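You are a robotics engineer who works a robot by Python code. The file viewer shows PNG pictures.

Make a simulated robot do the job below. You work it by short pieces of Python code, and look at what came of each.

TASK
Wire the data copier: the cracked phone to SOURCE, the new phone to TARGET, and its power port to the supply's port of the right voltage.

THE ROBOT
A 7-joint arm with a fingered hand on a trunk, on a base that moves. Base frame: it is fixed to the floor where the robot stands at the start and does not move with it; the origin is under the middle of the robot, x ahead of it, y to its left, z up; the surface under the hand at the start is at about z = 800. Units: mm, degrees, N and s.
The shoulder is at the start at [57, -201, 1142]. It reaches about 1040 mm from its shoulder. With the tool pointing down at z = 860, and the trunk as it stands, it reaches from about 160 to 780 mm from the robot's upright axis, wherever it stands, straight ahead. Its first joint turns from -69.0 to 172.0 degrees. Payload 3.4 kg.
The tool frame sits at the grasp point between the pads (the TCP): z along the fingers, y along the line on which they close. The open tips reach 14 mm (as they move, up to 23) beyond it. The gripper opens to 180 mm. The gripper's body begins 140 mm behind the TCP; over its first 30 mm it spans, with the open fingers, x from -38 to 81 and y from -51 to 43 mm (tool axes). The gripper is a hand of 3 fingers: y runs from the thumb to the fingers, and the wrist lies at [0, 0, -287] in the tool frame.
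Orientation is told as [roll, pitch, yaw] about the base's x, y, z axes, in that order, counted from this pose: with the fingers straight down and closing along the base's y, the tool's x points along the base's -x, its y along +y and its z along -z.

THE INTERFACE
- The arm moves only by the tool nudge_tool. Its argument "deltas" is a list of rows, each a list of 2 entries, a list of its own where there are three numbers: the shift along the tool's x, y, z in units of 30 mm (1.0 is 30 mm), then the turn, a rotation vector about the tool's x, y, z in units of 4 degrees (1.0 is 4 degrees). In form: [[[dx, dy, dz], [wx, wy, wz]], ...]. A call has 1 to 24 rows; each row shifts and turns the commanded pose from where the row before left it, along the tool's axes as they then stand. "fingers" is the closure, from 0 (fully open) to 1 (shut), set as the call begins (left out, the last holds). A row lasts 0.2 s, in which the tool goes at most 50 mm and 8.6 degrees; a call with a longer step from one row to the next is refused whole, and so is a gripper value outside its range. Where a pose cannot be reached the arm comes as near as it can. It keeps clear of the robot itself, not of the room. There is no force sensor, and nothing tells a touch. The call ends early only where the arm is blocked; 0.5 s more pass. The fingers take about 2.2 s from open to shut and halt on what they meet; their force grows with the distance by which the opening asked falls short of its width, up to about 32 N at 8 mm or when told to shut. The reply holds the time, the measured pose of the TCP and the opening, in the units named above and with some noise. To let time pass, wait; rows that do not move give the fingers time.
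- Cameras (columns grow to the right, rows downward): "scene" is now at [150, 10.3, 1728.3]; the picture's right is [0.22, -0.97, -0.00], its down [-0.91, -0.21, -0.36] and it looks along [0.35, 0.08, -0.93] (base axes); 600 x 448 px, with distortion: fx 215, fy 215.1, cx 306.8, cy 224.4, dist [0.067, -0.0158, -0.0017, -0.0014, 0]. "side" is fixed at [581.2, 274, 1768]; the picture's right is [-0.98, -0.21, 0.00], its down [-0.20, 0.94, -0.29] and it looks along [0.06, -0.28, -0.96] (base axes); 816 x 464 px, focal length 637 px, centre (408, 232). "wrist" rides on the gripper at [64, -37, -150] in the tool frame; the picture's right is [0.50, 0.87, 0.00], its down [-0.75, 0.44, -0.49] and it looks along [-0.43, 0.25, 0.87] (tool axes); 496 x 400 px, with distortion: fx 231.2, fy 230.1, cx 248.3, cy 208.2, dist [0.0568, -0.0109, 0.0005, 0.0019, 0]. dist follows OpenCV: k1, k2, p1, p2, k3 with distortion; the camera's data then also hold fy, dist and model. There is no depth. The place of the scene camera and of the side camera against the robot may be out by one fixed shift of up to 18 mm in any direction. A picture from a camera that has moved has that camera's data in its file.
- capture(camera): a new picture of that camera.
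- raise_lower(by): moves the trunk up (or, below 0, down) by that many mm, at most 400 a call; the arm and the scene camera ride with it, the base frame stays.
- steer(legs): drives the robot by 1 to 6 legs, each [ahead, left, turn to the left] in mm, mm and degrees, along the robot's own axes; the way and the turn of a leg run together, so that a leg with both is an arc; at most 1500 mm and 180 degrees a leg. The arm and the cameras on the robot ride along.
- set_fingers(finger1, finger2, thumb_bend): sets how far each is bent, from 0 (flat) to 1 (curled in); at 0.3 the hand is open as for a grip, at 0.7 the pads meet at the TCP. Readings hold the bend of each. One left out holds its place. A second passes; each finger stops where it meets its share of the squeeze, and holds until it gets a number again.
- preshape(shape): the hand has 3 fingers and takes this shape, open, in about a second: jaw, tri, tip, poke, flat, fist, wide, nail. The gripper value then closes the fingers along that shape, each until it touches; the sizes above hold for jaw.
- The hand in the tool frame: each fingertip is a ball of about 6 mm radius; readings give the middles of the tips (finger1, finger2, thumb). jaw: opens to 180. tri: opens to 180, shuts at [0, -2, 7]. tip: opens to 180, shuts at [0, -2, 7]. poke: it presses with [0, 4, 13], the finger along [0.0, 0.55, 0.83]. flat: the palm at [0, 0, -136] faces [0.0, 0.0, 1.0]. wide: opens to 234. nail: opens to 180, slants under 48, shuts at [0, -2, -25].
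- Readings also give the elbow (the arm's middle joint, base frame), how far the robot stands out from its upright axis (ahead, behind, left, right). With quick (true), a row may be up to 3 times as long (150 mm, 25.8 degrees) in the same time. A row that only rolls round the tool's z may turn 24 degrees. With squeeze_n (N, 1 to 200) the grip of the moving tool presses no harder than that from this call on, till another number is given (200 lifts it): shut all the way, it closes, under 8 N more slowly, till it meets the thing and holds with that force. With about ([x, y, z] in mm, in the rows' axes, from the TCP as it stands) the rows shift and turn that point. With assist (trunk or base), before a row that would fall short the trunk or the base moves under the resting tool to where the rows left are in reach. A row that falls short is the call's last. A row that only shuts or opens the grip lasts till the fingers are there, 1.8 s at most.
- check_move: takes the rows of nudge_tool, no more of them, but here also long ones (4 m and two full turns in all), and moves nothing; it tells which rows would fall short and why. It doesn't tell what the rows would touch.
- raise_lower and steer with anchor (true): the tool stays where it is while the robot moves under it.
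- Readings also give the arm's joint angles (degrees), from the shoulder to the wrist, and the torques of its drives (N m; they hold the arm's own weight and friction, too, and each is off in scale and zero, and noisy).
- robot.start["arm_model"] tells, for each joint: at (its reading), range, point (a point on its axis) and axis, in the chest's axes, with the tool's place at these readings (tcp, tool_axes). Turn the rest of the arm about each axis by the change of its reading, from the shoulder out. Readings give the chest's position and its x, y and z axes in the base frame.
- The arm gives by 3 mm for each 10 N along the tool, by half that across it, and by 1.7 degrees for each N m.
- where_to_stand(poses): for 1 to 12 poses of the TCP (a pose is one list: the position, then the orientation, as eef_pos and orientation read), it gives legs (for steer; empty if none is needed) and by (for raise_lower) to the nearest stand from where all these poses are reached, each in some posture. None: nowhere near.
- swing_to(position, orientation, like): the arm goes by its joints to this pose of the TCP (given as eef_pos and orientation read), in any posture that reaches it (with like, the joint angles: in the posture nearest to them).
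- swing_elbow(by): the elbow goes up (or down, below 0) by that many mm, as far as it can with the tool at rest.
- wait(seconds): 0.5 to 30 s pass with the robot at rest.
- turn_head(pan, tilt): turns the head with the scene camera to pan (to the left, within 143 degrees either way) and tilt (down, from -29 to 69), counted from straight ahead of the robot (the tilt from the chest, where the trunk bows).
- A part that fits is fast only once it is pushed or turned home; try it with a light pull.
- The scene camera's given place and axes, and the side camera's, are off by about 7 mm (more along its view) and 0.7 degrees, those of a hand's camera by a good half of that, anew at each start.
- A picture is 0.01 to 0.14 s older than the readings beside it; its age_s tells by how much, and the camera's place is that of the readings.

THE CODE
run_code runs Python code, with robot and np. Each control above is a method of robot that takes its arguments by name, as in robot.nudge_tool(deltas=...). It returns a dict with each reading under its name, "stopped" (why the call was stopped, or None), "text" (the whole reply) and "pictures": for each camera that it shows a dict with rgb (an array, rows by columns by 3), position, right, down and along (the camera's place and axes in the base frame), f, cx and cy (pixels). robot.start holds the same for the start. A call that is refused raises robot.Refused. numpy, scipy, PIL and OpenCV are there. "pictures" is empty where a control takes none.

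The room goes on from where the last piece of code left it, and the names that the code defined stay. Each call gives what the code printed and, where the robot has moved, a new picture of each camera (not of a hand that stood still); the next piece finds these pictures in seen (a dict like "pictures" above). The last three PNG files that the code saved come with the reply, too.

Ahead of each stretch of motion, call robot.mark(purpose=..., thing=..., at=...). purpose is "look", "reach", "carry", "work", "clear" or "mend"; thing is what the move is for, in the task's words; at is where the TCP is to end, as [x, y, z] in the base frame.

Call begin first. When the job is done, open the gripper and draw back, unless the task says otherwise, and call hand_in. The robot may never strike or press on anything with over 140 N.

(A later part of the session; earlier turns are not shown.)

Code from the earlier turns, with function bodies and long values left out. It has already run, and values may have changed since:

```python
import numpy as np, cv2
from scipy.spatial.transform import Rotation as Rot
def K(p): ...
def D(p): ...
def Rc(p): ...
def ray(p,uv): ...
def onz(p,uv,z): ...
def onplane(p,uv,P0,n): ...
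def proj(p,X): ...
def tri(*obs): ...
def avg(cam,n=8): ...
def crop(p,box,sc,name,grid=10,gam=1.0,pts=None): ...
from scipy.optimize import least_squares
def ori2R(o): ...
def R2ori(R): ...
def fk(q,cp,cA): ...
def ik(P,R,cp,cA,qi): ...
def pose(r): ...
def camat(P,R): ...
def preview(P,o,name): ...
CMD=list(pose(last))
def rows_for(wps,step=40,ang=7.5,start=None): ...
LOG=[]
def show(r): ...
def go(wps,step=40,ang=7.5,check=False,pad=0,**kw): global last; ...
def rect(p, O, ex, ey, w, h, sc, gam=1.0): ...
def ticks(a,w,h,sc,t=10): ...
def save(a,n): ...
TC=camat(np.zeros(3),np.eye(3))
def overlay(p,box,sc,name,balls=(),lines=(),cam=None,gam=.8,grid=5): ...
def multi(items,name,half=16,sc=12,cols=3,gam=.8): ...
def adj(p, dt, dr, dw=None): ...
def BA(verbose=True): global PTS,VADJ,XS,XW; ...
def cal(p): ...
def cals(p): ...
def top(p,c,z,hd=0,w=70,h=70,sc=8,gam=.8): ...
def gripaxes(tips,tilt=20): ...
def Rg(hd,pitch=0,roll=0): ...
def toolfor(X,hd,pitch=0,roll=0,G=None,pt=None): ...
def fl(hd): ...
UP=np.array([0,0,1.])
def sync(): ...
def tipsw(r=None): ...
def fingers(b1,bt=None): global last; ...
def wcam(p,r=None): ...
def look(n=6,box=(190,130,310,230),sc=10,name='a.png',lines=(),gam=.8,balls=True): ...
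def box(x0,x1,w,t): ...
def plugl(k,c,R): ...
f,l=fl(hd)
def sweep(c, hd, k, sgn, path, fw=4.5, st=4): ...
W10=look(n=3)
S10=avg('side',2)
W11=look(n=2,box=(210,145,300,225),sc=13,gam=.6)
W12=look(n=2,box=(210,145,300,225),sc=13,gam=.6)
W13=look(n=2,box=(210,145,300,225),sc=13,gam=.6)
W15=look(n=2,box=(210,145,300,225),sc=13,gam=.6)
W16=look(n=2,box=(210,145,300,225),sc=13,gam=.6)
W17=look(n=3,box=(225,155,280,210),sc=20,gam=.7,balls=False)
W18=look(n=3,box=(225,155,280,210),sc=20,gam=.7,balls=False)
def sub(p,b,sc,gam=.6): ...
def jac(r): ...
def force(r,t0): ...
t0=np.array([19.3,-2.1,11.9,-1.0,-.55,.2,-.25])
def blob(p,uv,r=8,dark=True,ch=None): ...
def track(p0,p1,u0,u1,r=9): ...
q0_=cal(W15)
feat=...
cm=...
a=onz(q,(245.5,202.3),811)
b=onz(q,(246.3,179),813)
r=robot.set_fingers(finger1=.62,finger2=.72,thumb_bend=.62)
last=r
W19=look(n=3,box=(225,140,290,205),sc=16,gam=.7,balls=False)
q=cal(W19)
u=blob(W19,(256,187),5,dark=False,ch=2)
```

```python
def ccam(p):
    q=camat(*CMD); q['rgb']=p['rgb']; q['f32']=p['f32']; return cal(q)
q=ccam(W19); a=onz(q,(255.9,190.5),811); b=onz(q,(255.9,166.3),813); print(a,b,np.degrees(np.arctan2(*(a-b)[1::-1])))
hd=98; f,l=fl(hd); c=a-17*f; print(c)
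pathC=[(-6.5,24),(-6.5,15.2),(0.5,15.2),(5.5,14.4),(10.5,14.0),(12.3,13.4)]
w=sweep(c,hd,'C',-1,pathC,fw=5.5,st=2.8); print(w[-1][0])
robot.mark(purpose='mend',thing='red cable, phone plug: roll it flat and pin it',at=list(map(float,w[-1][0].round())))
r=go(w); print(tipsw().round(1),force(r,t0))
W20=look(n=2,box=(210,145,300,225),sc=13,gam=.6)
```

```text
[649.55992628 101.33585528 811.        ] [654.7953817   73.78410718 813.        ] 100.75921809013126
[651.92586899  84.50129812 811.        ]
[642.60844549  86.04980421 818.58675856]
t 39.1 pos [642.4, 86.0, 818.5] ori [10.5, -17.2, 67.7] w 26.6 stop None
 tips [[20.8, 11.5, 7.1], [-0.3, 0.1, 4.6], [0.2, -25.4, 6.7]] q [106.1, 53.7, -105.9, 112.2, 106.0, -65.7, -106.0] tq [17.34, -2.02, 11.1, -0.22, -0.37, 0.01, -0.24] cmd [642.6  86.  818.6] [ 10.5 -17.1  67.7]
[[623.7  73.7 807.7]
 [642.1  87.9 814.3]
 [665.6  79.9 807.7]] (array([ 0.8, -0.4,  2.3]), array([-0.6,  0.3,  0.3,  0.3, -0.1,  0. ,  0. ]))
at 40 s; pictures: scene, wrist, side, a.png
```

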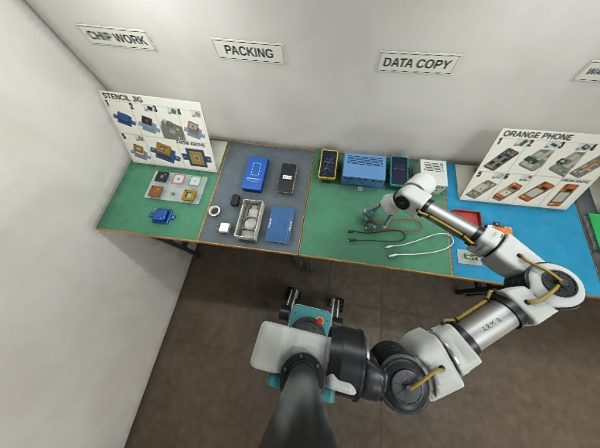

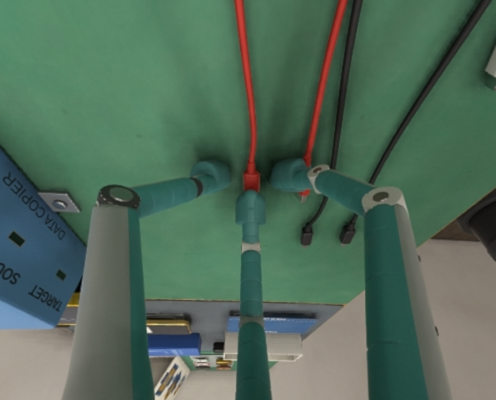

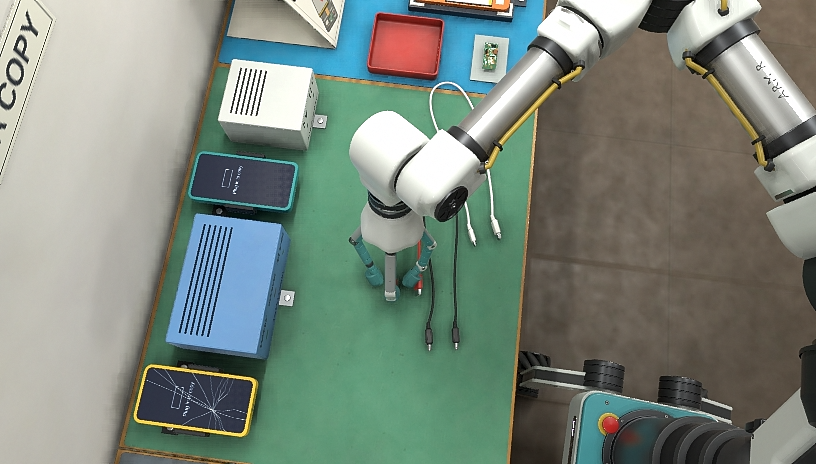

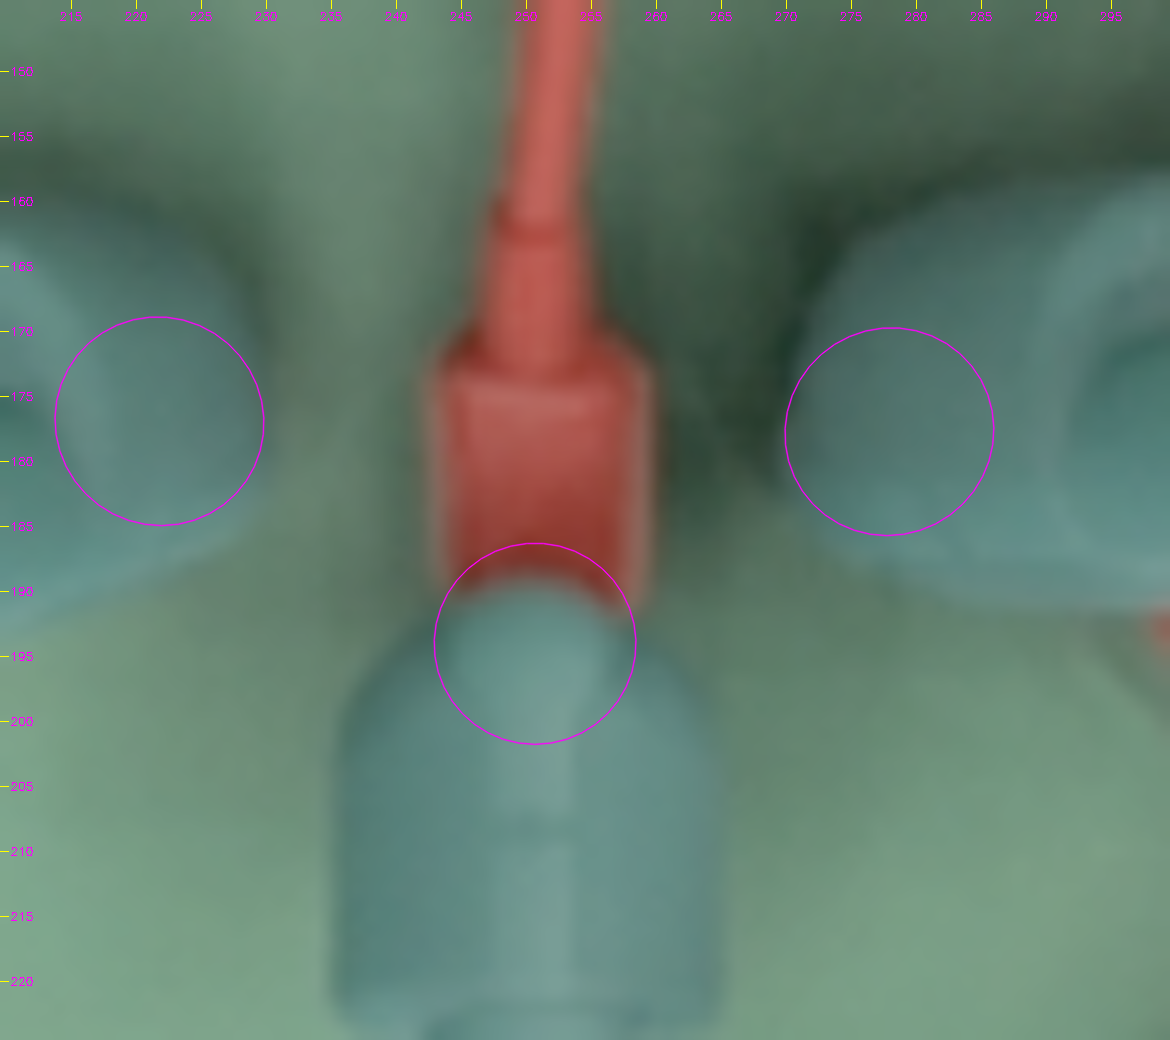

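```python
q=cal(W10); sq=cals(S10)
for nm,a,b in(('ball',(279,178.3),(393,279.5)),('DIP',(317,178),(406,265)),('PIP',(388,207),(413,244)),('capprox',(303,174),(403,275))):
    X,e=tri((q,a),(sq,b)); print(nm,X.round(1),np.round(e,1))
fingers(.675,.675); print(tipsw().round(1),force(last,t0))
W21=look(n=2,box=(210,145,300,225),sc=13,gam=.6)
```

```text
ball [645.   74.7 809.2] [0.9 0.9]
DIP [628.7  53.1 830. ] [0.4 0.4]
PIP [620.5  28.9 875.1] [2.8 2.8]
capprox [630.8  65.3 812.7] [0.4 0.4]
bend [0.67, 0.72, 0.69] tips [[11.5, 7.6, 7.3], [0.6, 0.9, 3.4], [-0.1, -10.3, 7.4]] dist 21.3 pos [642.1, 86.1, 818.5] [10.6, -17.1, 67.7] None
[[630.4  80.8 809.6]
 [640.8  87.  815.3]
 [651.3  85.4 809.8]] (array([-0.5, -0.4,  2.4]), array([-0.4, -0.5,  0.3, -0.2,  0. , -0. , -0. ]))
at 41 s; pictures: scene, wrist, side, a.png
```

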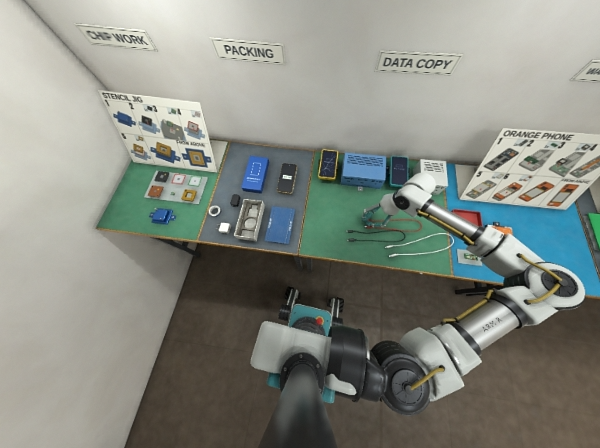

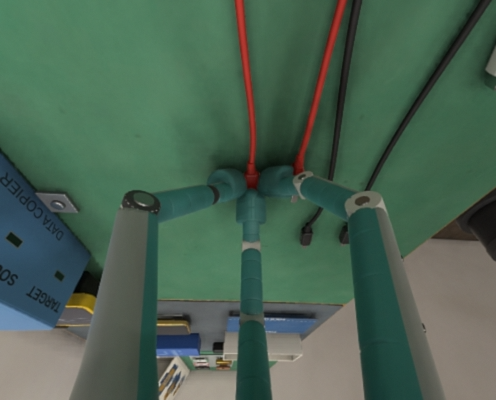

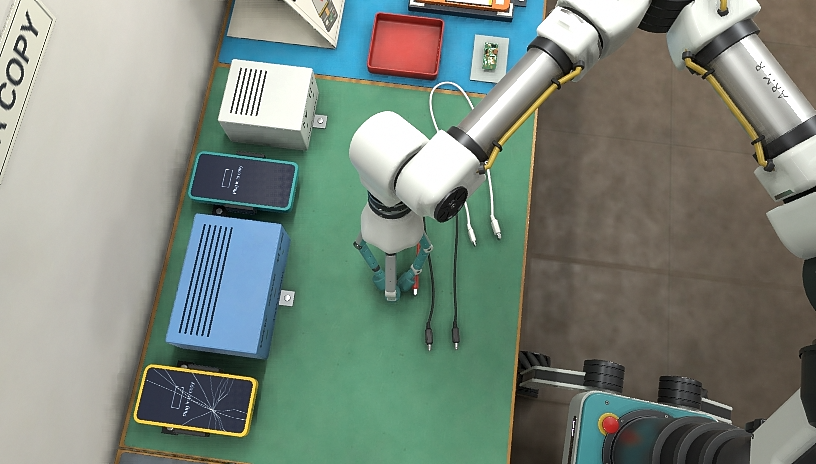

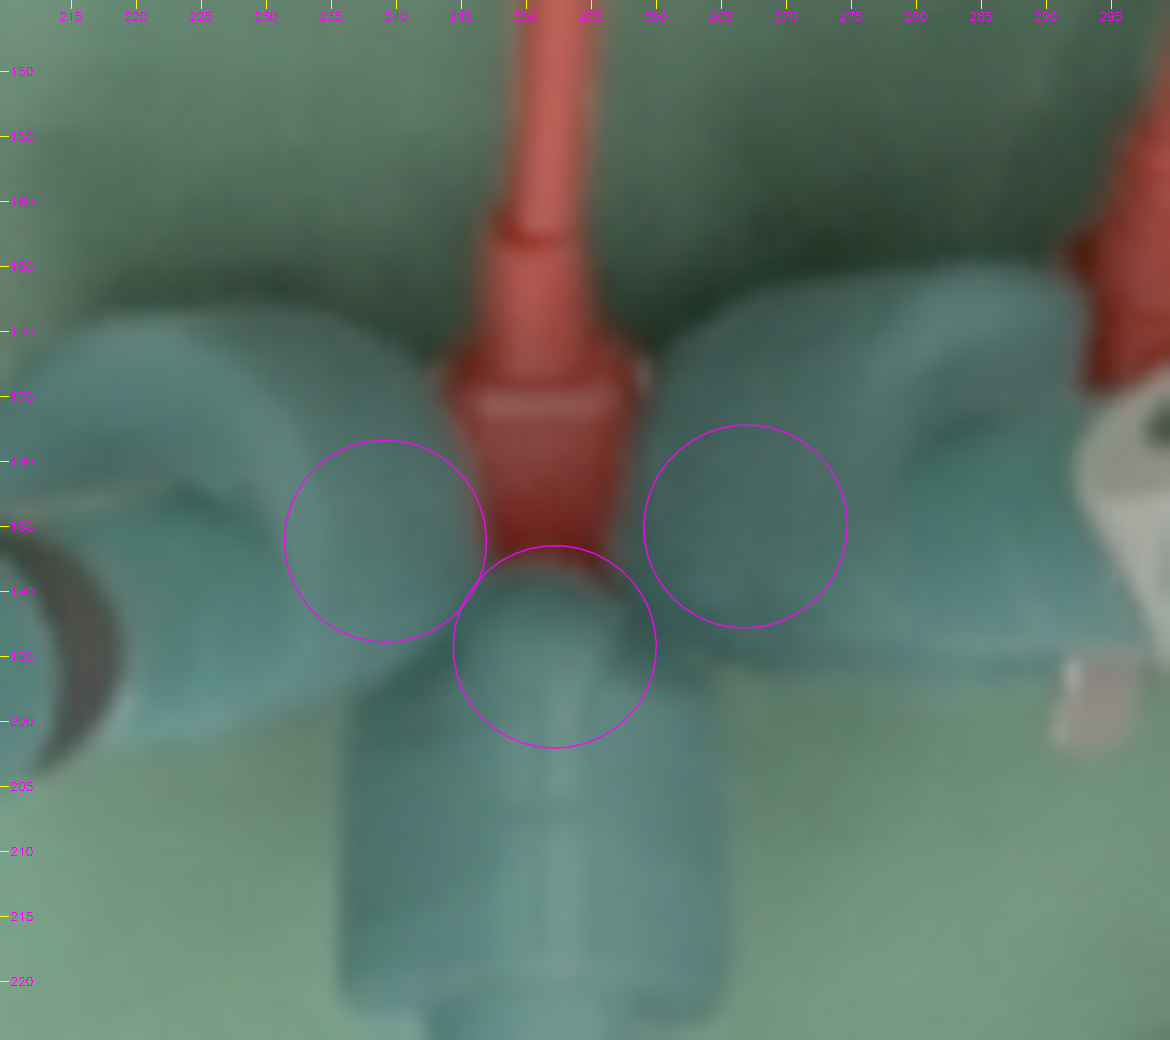

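```python
fingers(.658,.658); print(tipsw().round(1),force(last,t0)[0])
r=go([(CMD[0]-2.7*UP,CMD[1],1.4)]); print(r['bend'],tipsw().round(1),force(last,t0)[0])
W22=look(n=2,box=(210,145,300,225),sc=13,gam=.6)
```

```text
bend [0.65, 0.72, 0.65] tips [[13.7, 7.6, 7.2], [-0.6, 0.4, 3.9], [-0.6, -17.7, 8.5]] dist 29.1 pos [642.1, 86.0, 818.2] [10.6, -17.1, 67.7] None
[[629.6  78.8 808.7]
 [641.7  88.  814.8]
 [658.3  83.7 807.3]] [-0.  -0.3  1.4]
t 43.6 pos [643.5, 88.3, 818.0] ori [10.5, -17.2, 67.8] w 17.1 stop None
 tips [[14.7, 7.8, 7.1], [-0.6, 0.4, 3.9], [0.5, -19.5, 7.4]] q [105.9, 53.6, -105.9, 112.0, 106.0, -65.6, -106.2] tq [16.32, -2.55, 10.22, -1.59, -0.82, 0.03, -0.29] cmd [642.6  86.  815.9] [ 10.5 -17.1  67.7]
[0.65, 0.72, 0.63] [[630.5  80.2 808.3]
 [643.1  90.3 814.6]
 [661.   84.1 807.5]] [-1.2 -0.1  5.5]
at 44 s; pictures: scene, wrist, side, a.png
```

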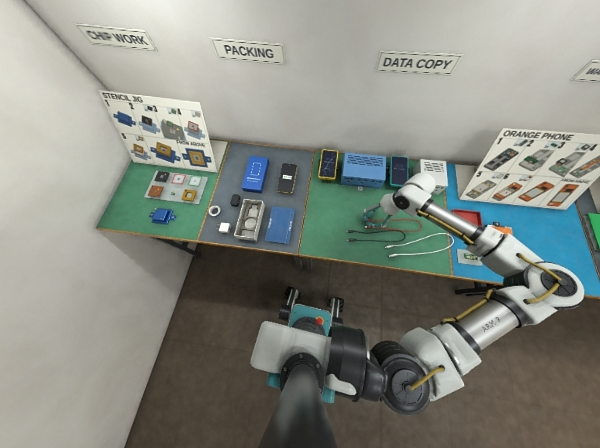

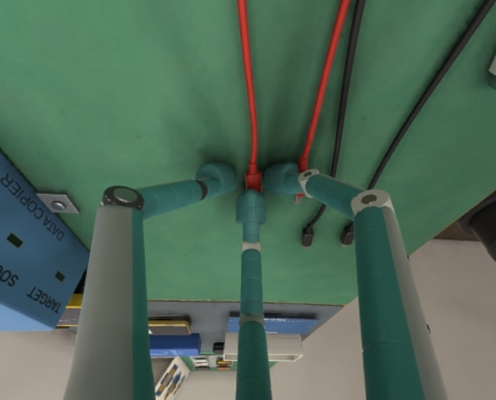

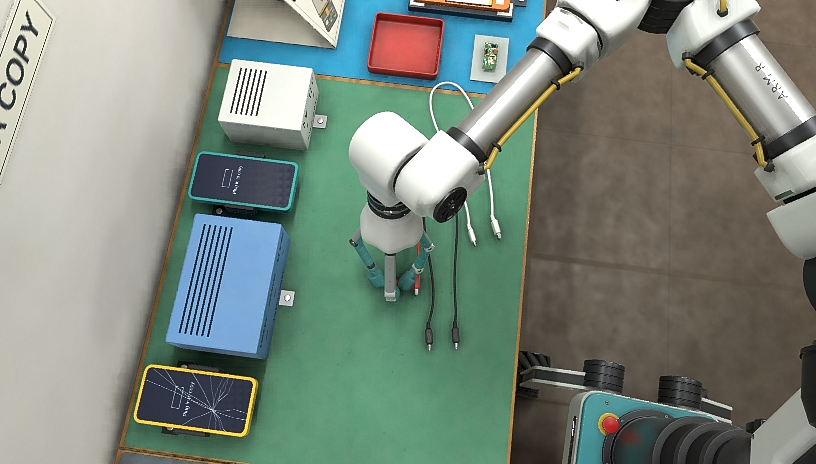

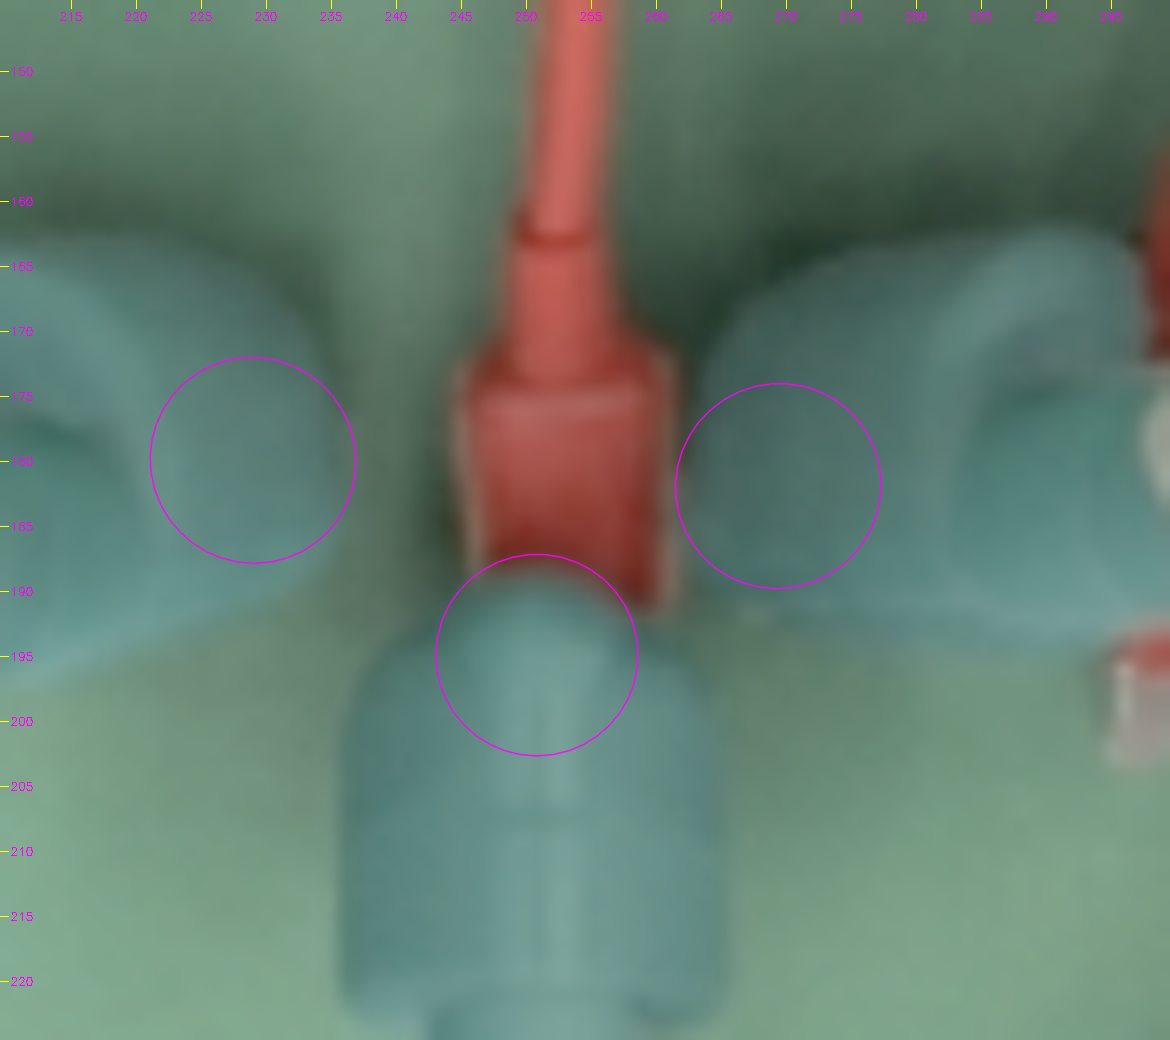

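```python
fingers(.680,.680); print(tipsw().round(1),force(last,t0)[0])
W23=look(n=2,box=(210,145,300,225),sc=13,gam=.6)
```

```text
bend [0.69, 0.71, 0.67] tips [[8.2, 3.0, 6.2], [-1.9, 0.6, 4.3], [0.1, -12.6, 8.7]] dist 17.8 pos [644.5, 87.0, 818.6] [10.4, -17.2, 67.7] None
[[638.4  82.8 810.9]
 [644.4  90.3 815.2]
 [655.7  85.8 808.2]] [ 0.5 -1.   7.4]
at 45 s; pictures: scene, wrist, side, a.png
```

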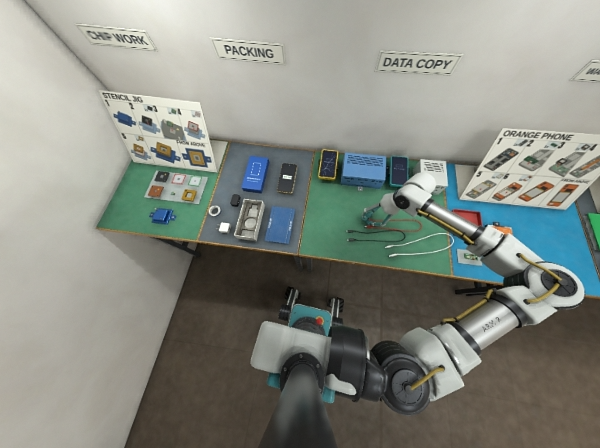

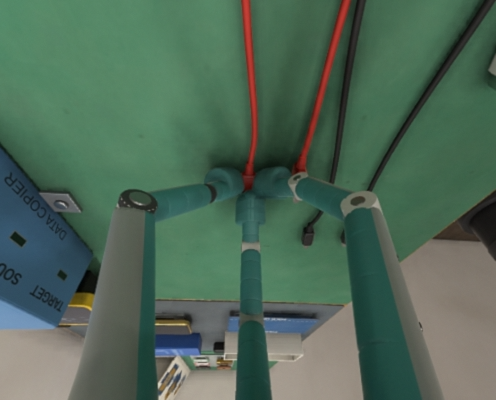

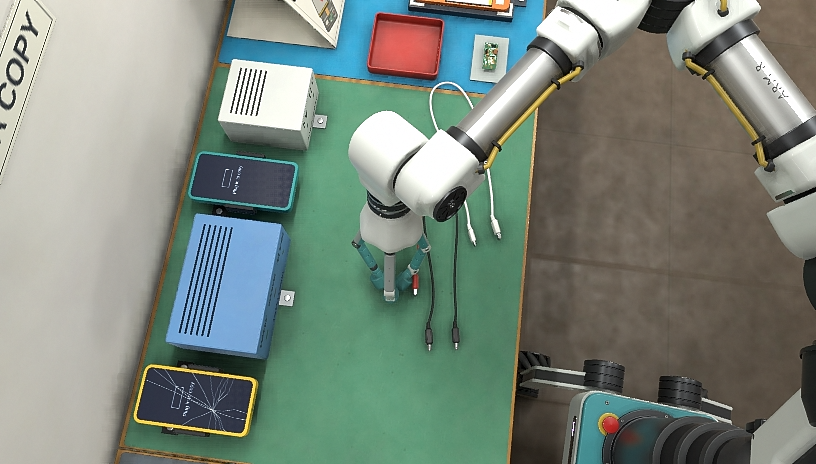

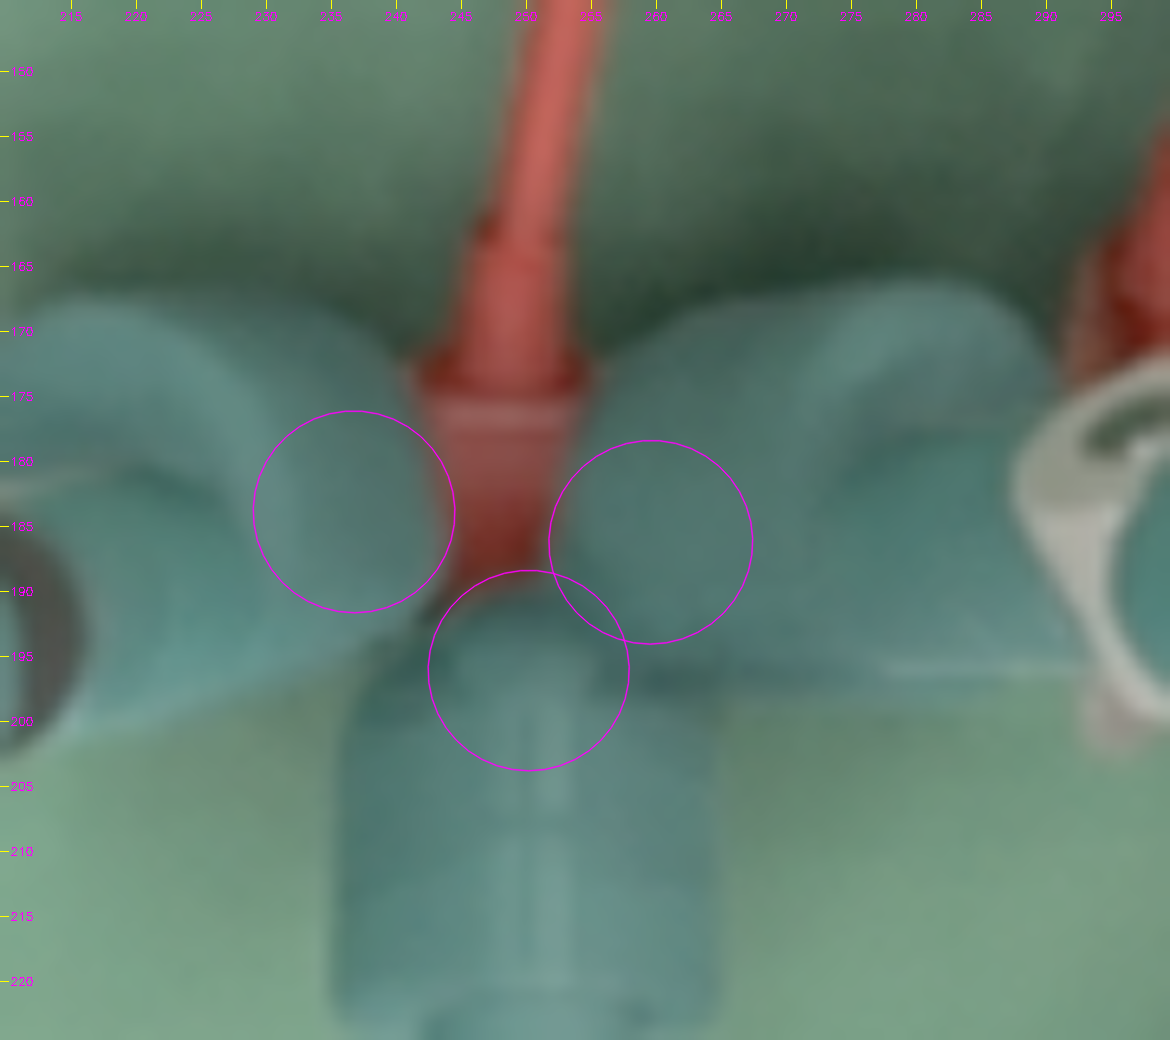

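```python
r=robot.set_fingers(finger1=.660); last=r; LOG.append(r); print(r['bend'],r['fingertips'],tipsw().round(1),force(last,t0)[0])
def rot_about(Xw,axis,deg,shift=np.zeros(3)):
    G=Rot.from_rotvec(np.array(axis)*np.radians(deg)).as_matrix(); return Xw+G@(CMD[0]-Xw)+shift, G@CMD[1]
GP=np.array([6.2,-3.4,7.8]); Xp=CMD[0]+CMD[1]@GP
r=go([rot_about(Xp,f,-3)]); print(r['bend'],tipsw().round(1),force(last,t0)[0])
W24=look(n=2,box=(210,145,300,225),sc=13,gam=.6)
```

```text
[0.67, 0.72, 0.67] [[11.6, 6.5, 5.9], [-0.3, -0.1, 2.6], [0.7, -12.1, 6.8]] [[631.8  80.6 810.4]
 [642.4  87.9 815.8]
 [653.   84.6 809.5]] [-1.9  0.9  6.1]
t 47.9 pos [642.1, 85.6, 818.2] ori [7.6, -18.7, 68.9] w 5.5 stop None
 tips [[4.8, 9.6, 6.3], [-2.4, -0.2, 4.9], [-0.1, -10.7, 9.0]] q [105.8, 55.2, -106.9, 115.0, 102.2, -62.7, -105.0] tq [15.78, -2.78, 9.39, -0.46, -0.64, 0.36, -0.2] cmd [642.1  86.  815.9] [  7.8 -18.6  68.5]
[0.69, 0.71, 0.69] [[631.4  86.6 811.9]
 [643.1  89.3 814.3]
 [652.1  85.4 808.4]] [-1.7 -2.2  7.9]
at 48 s; pictures: scene, wrist, side, a.png
```

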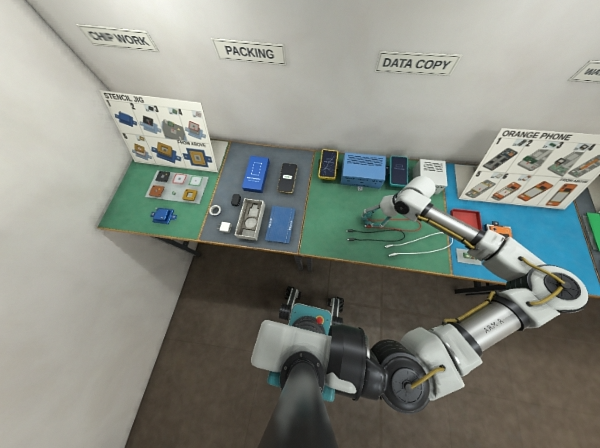

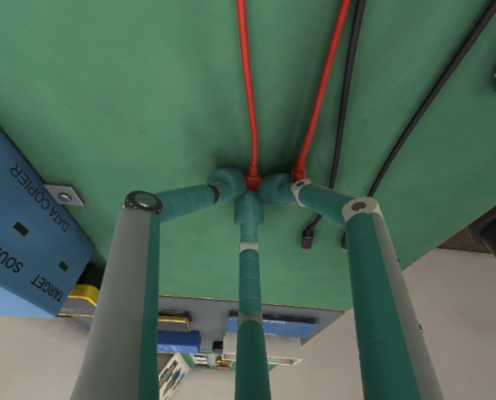

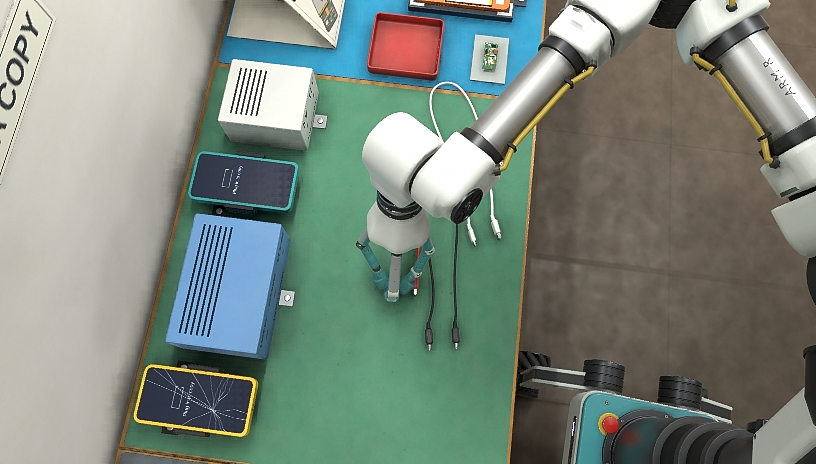

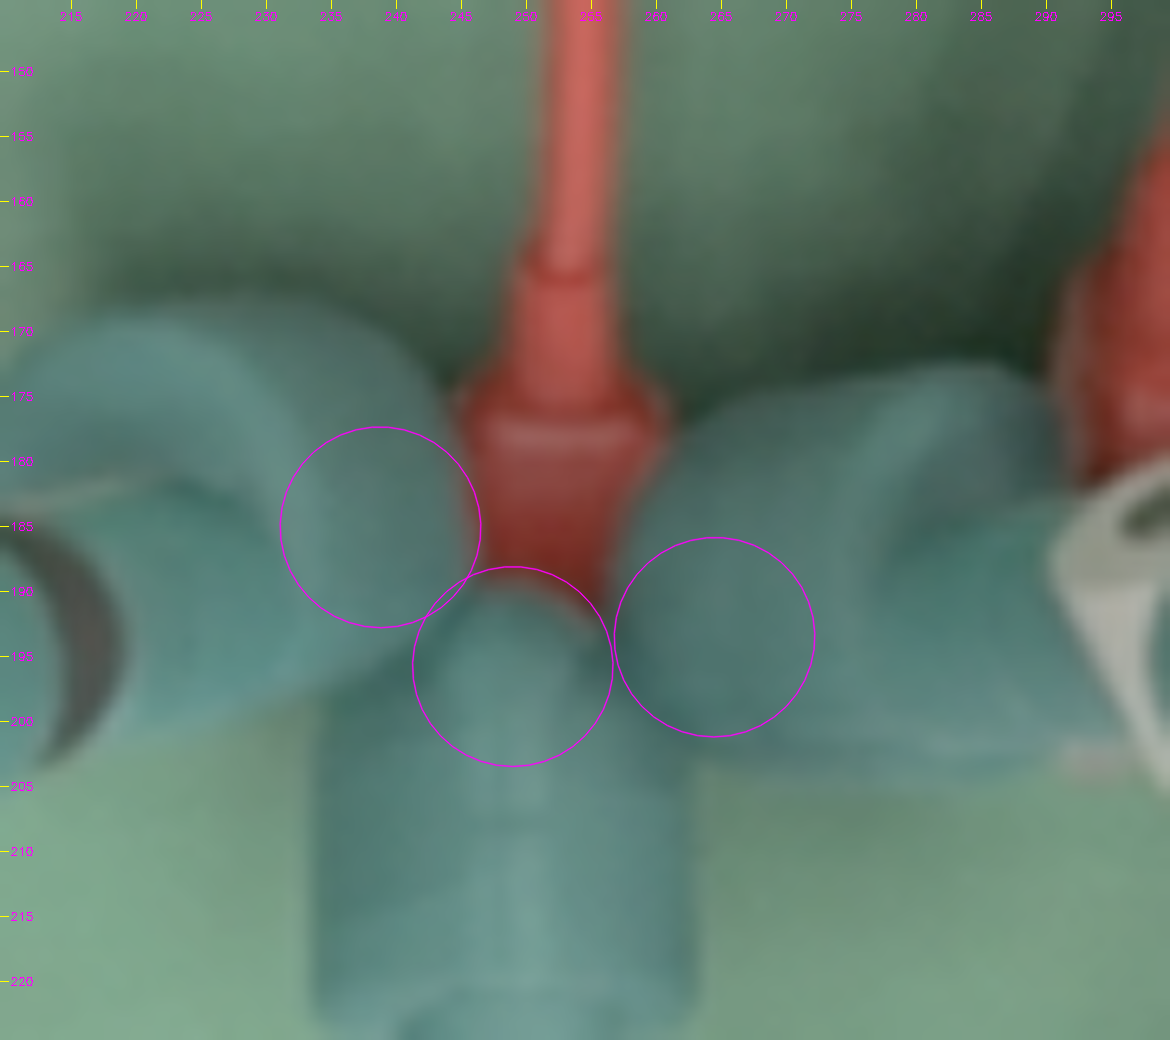

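```python
Xp=CMD[0]+CMD[1]@GP
P1,R1=rot_about(Xp,f,2,1.8*UP-4*l)
r=go([(P1,R1,4),(P1-12*l,R1,4)]); print(r['bend'],tipsw().round(1),force(last,t0)[0])
W25=look(n=2,box=(210,145,300,225),sc=13,gam=.6)
```

```text
t 49.5 pos [658.7, 87.9, 818.3] ori [9.5, -17.5, 68.3] w 11.4 stop None
 tips [[-3.3, 14.8, 6.6], [0.3, 0.5, 3.7], [-0.4, -10.6, 6.7]] q [105.2, 52.1, -105.8, 109.8, 105.3, -64.9, -107.2] tq [18.21, -1.7, 11.69, -0.71, -0.65, 0.29, -0.21] cmd [658.3  88.3 817.7] [  9.6 -17.6  68. ]
[0.7, 0.72, 0.68] [[645.7  97.8 815.4]
 [658.   89.  814.8]
 [668.5  87.1 810.4]] [-0.5 -0.4  1.4]
at 50 s; pictures: scene, wrist, side, a.png
```

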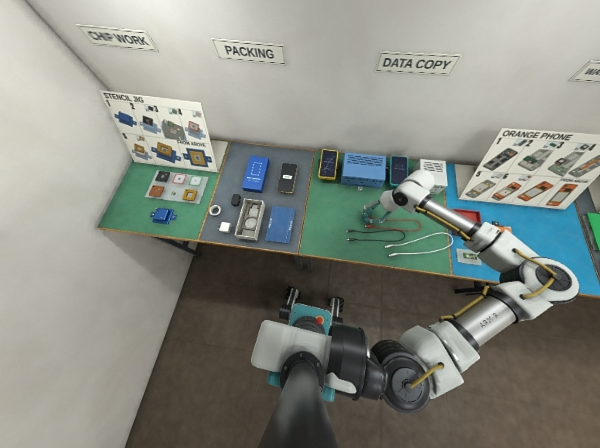

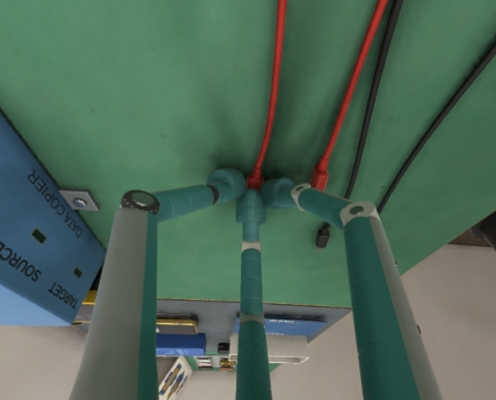

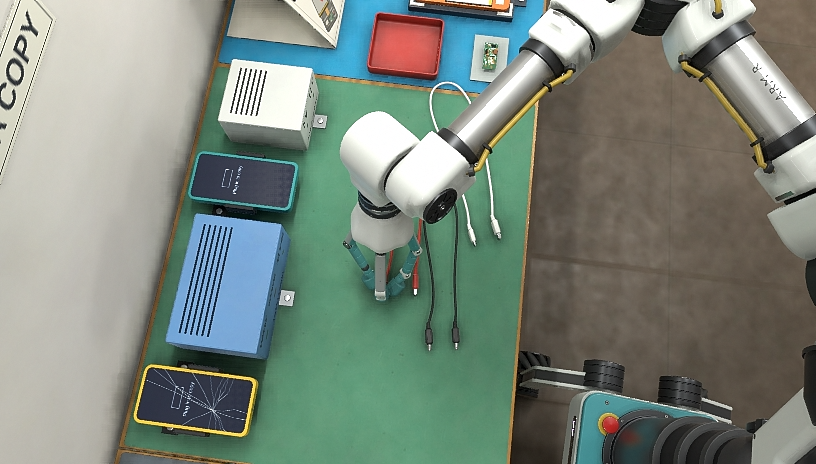

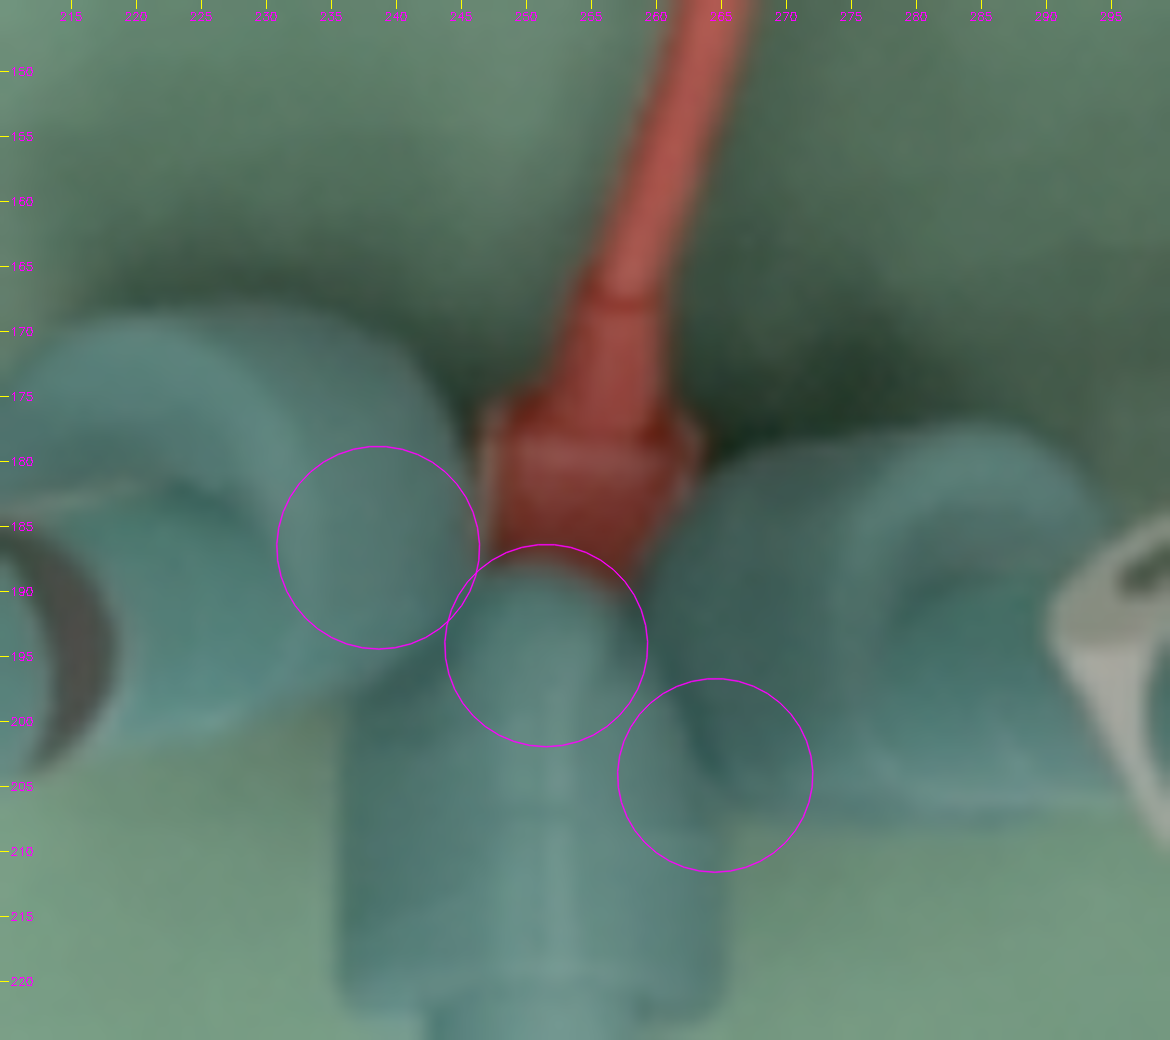

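```python
fingers(.64,.645); print(tipsw().round(1),force(last,t0)[0])
W26=look(n=2,box=(210,145,300,225),sc=13,gam=.6)
```

```text
bend [0.64, 0.72, 0.64] tips [[13.7, 14.7, 6.9], [-0.1, 0.2, 3.9], [-0.2, -19.3, 6.7]] dist 36.7 pos [658.7, 87.8, 818.4] [9.4, -17.6, 68.3] None
[[639.8  82.7 810.1]
 [658.4  89.3 814.8]
 [676.5  84.1 809.2]] [0.1 0.  0.3]
at 51 s; pictures: scene, wrist, side, a.png
```

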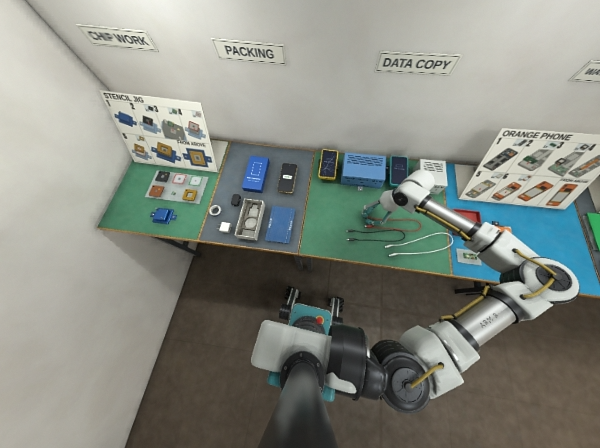

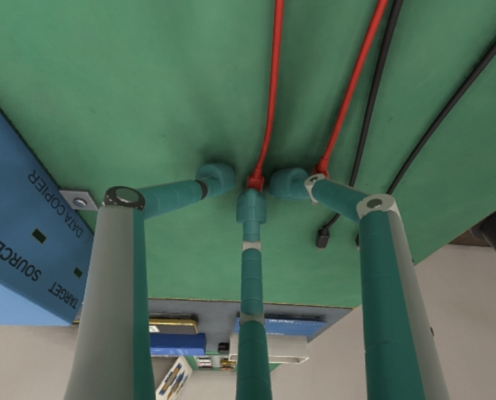

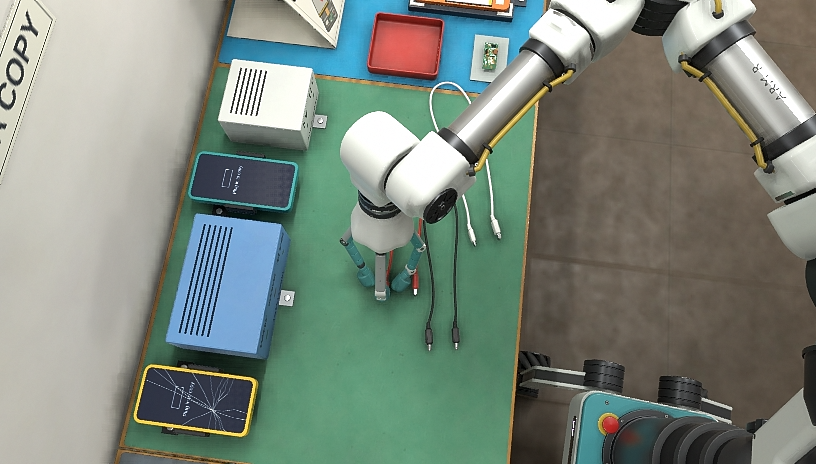

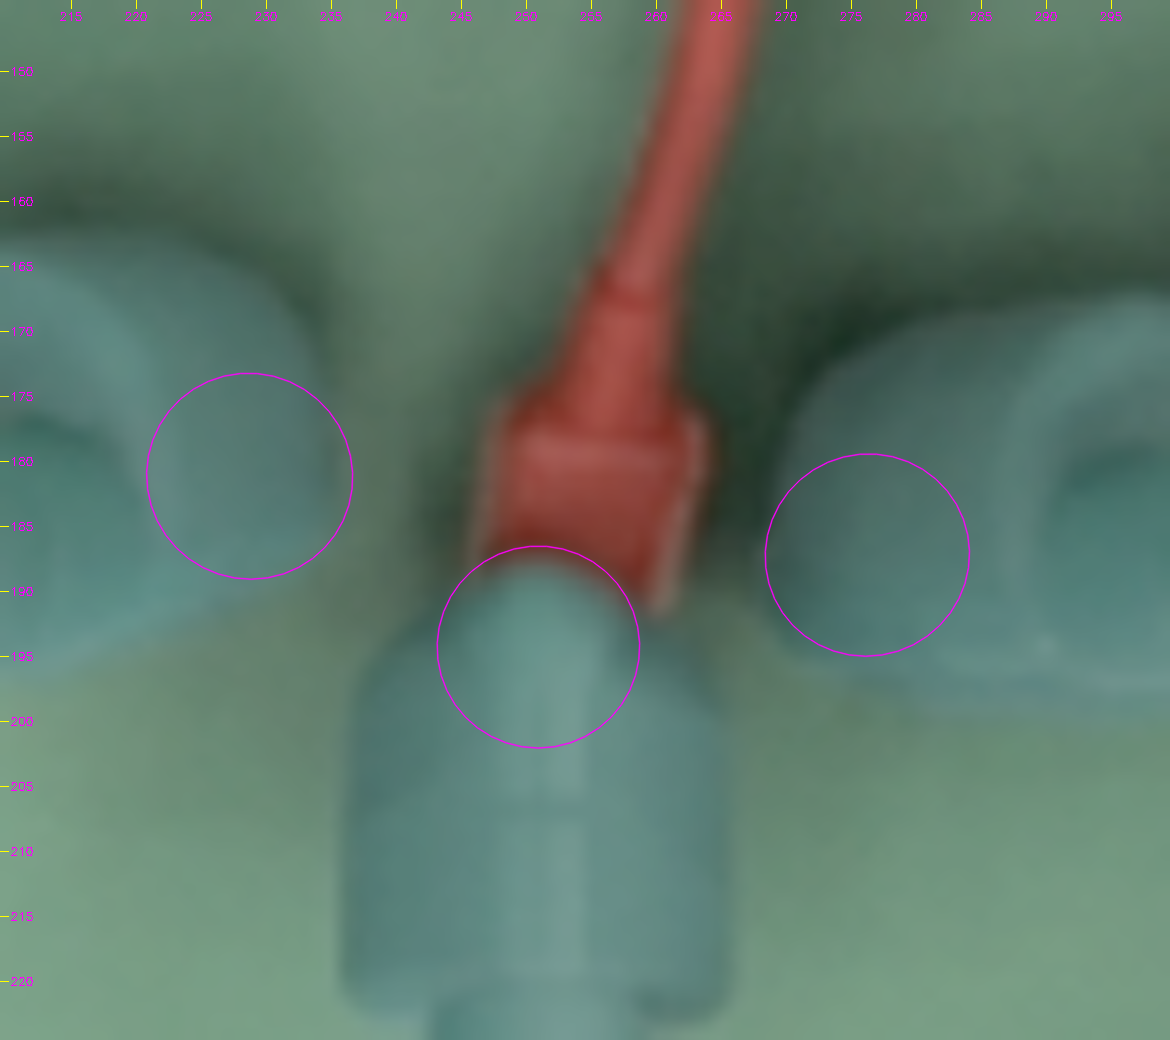

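```python
r=go([(CMD[0]-1.0*UP+2*f,CMD[1],1.2)]); print(r['bend'],tipsw().round(1),force(last,t0)[0])
W27=look(n=2,box=(210,145,300,225),sc=13,gam=.6)
```

```text
t 52.4 pos [658.5, 90.5, 819.3] ori [9.3, -17.6, 68.3] w 22.6 stop None
 tips [[13.7, 14.7, 6.9], [-0.1, 1.2, 4.5], [-0.2, -19.3, 6.7]] q [105.1, 52.0, -105.8, 109.8, 105.1, -64.7, -107.0] tq [17.04, -2.74, 10.69, -0.83, -0.37, 0.05, -0.3] cmd [658.   90.2 816.7] [  9.6 -17.6  68. ]
[0.64, 0.72, 0.64] [[639.7  85.4 810.9]
 [657.2  92.5 815.3]
 [676.3  86.8 810.1]] [ 0.2 -0.7  3.5]
at 52 s; pictures: scene, wrist, side, a.png
```

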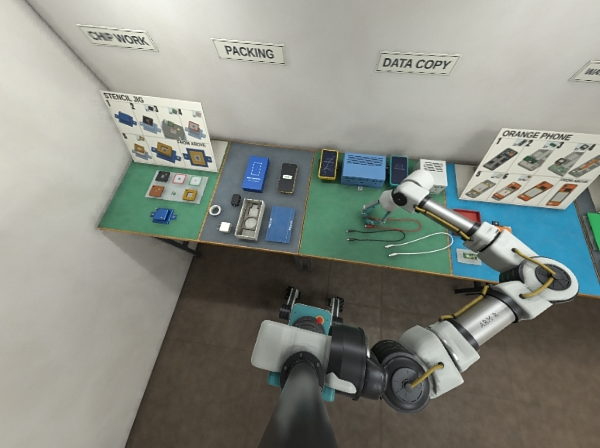

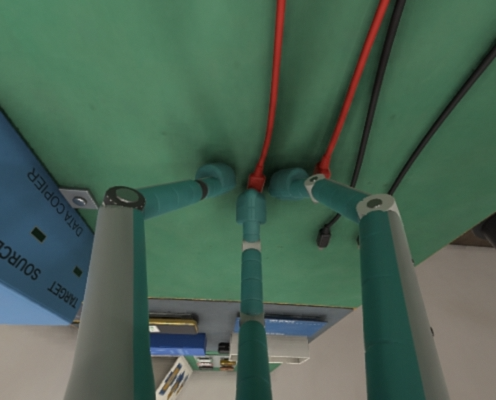

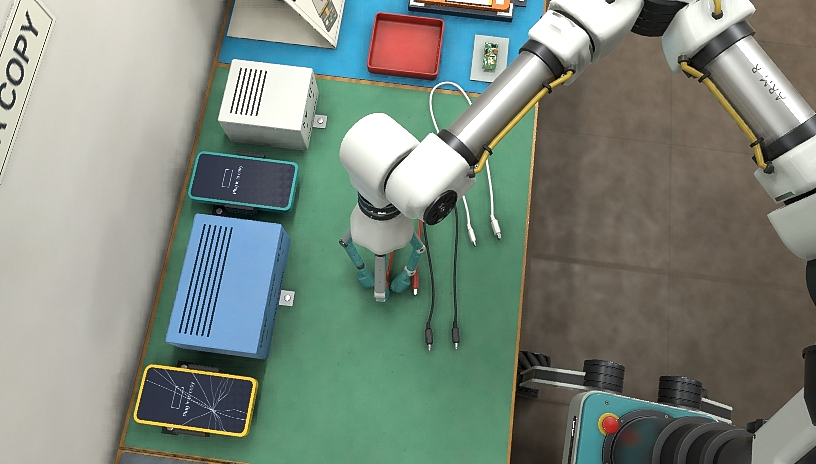

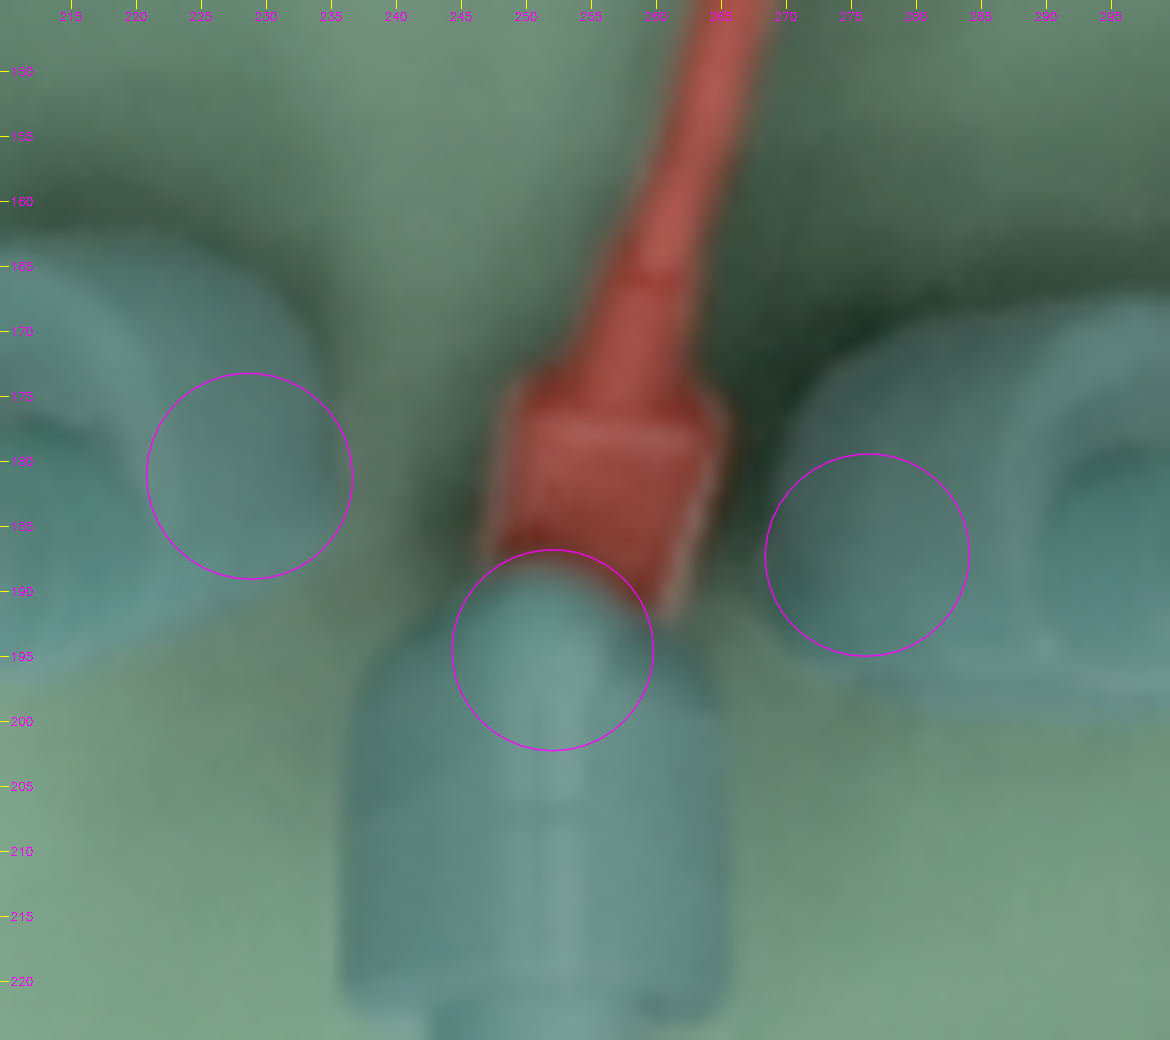

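```python
fingers(.654,.684); print(tipsw().round(1),force(last,t0)[0])
W28=look(n=2,box=(210,145,300,225),sc=13,gam=.6)
```

```text
bend [0.66, 0.72, 0.68] tips [[14.0, 8.5, 3.6], [0.4, -0.3, 1.7], [0.2, -10.6, 7.2]] dist 23.8 pos [658.0, 91.7, 817.5] [9.5, -17.6, 68.3] None
[[645.   83.2 811.2]
 [658.1  91.8 815.7]
 [667.5  90.6 809. ]] [-0.6 -0.1  1.8]
at 54 s; pictures: scene, wrist, side, a.png
```

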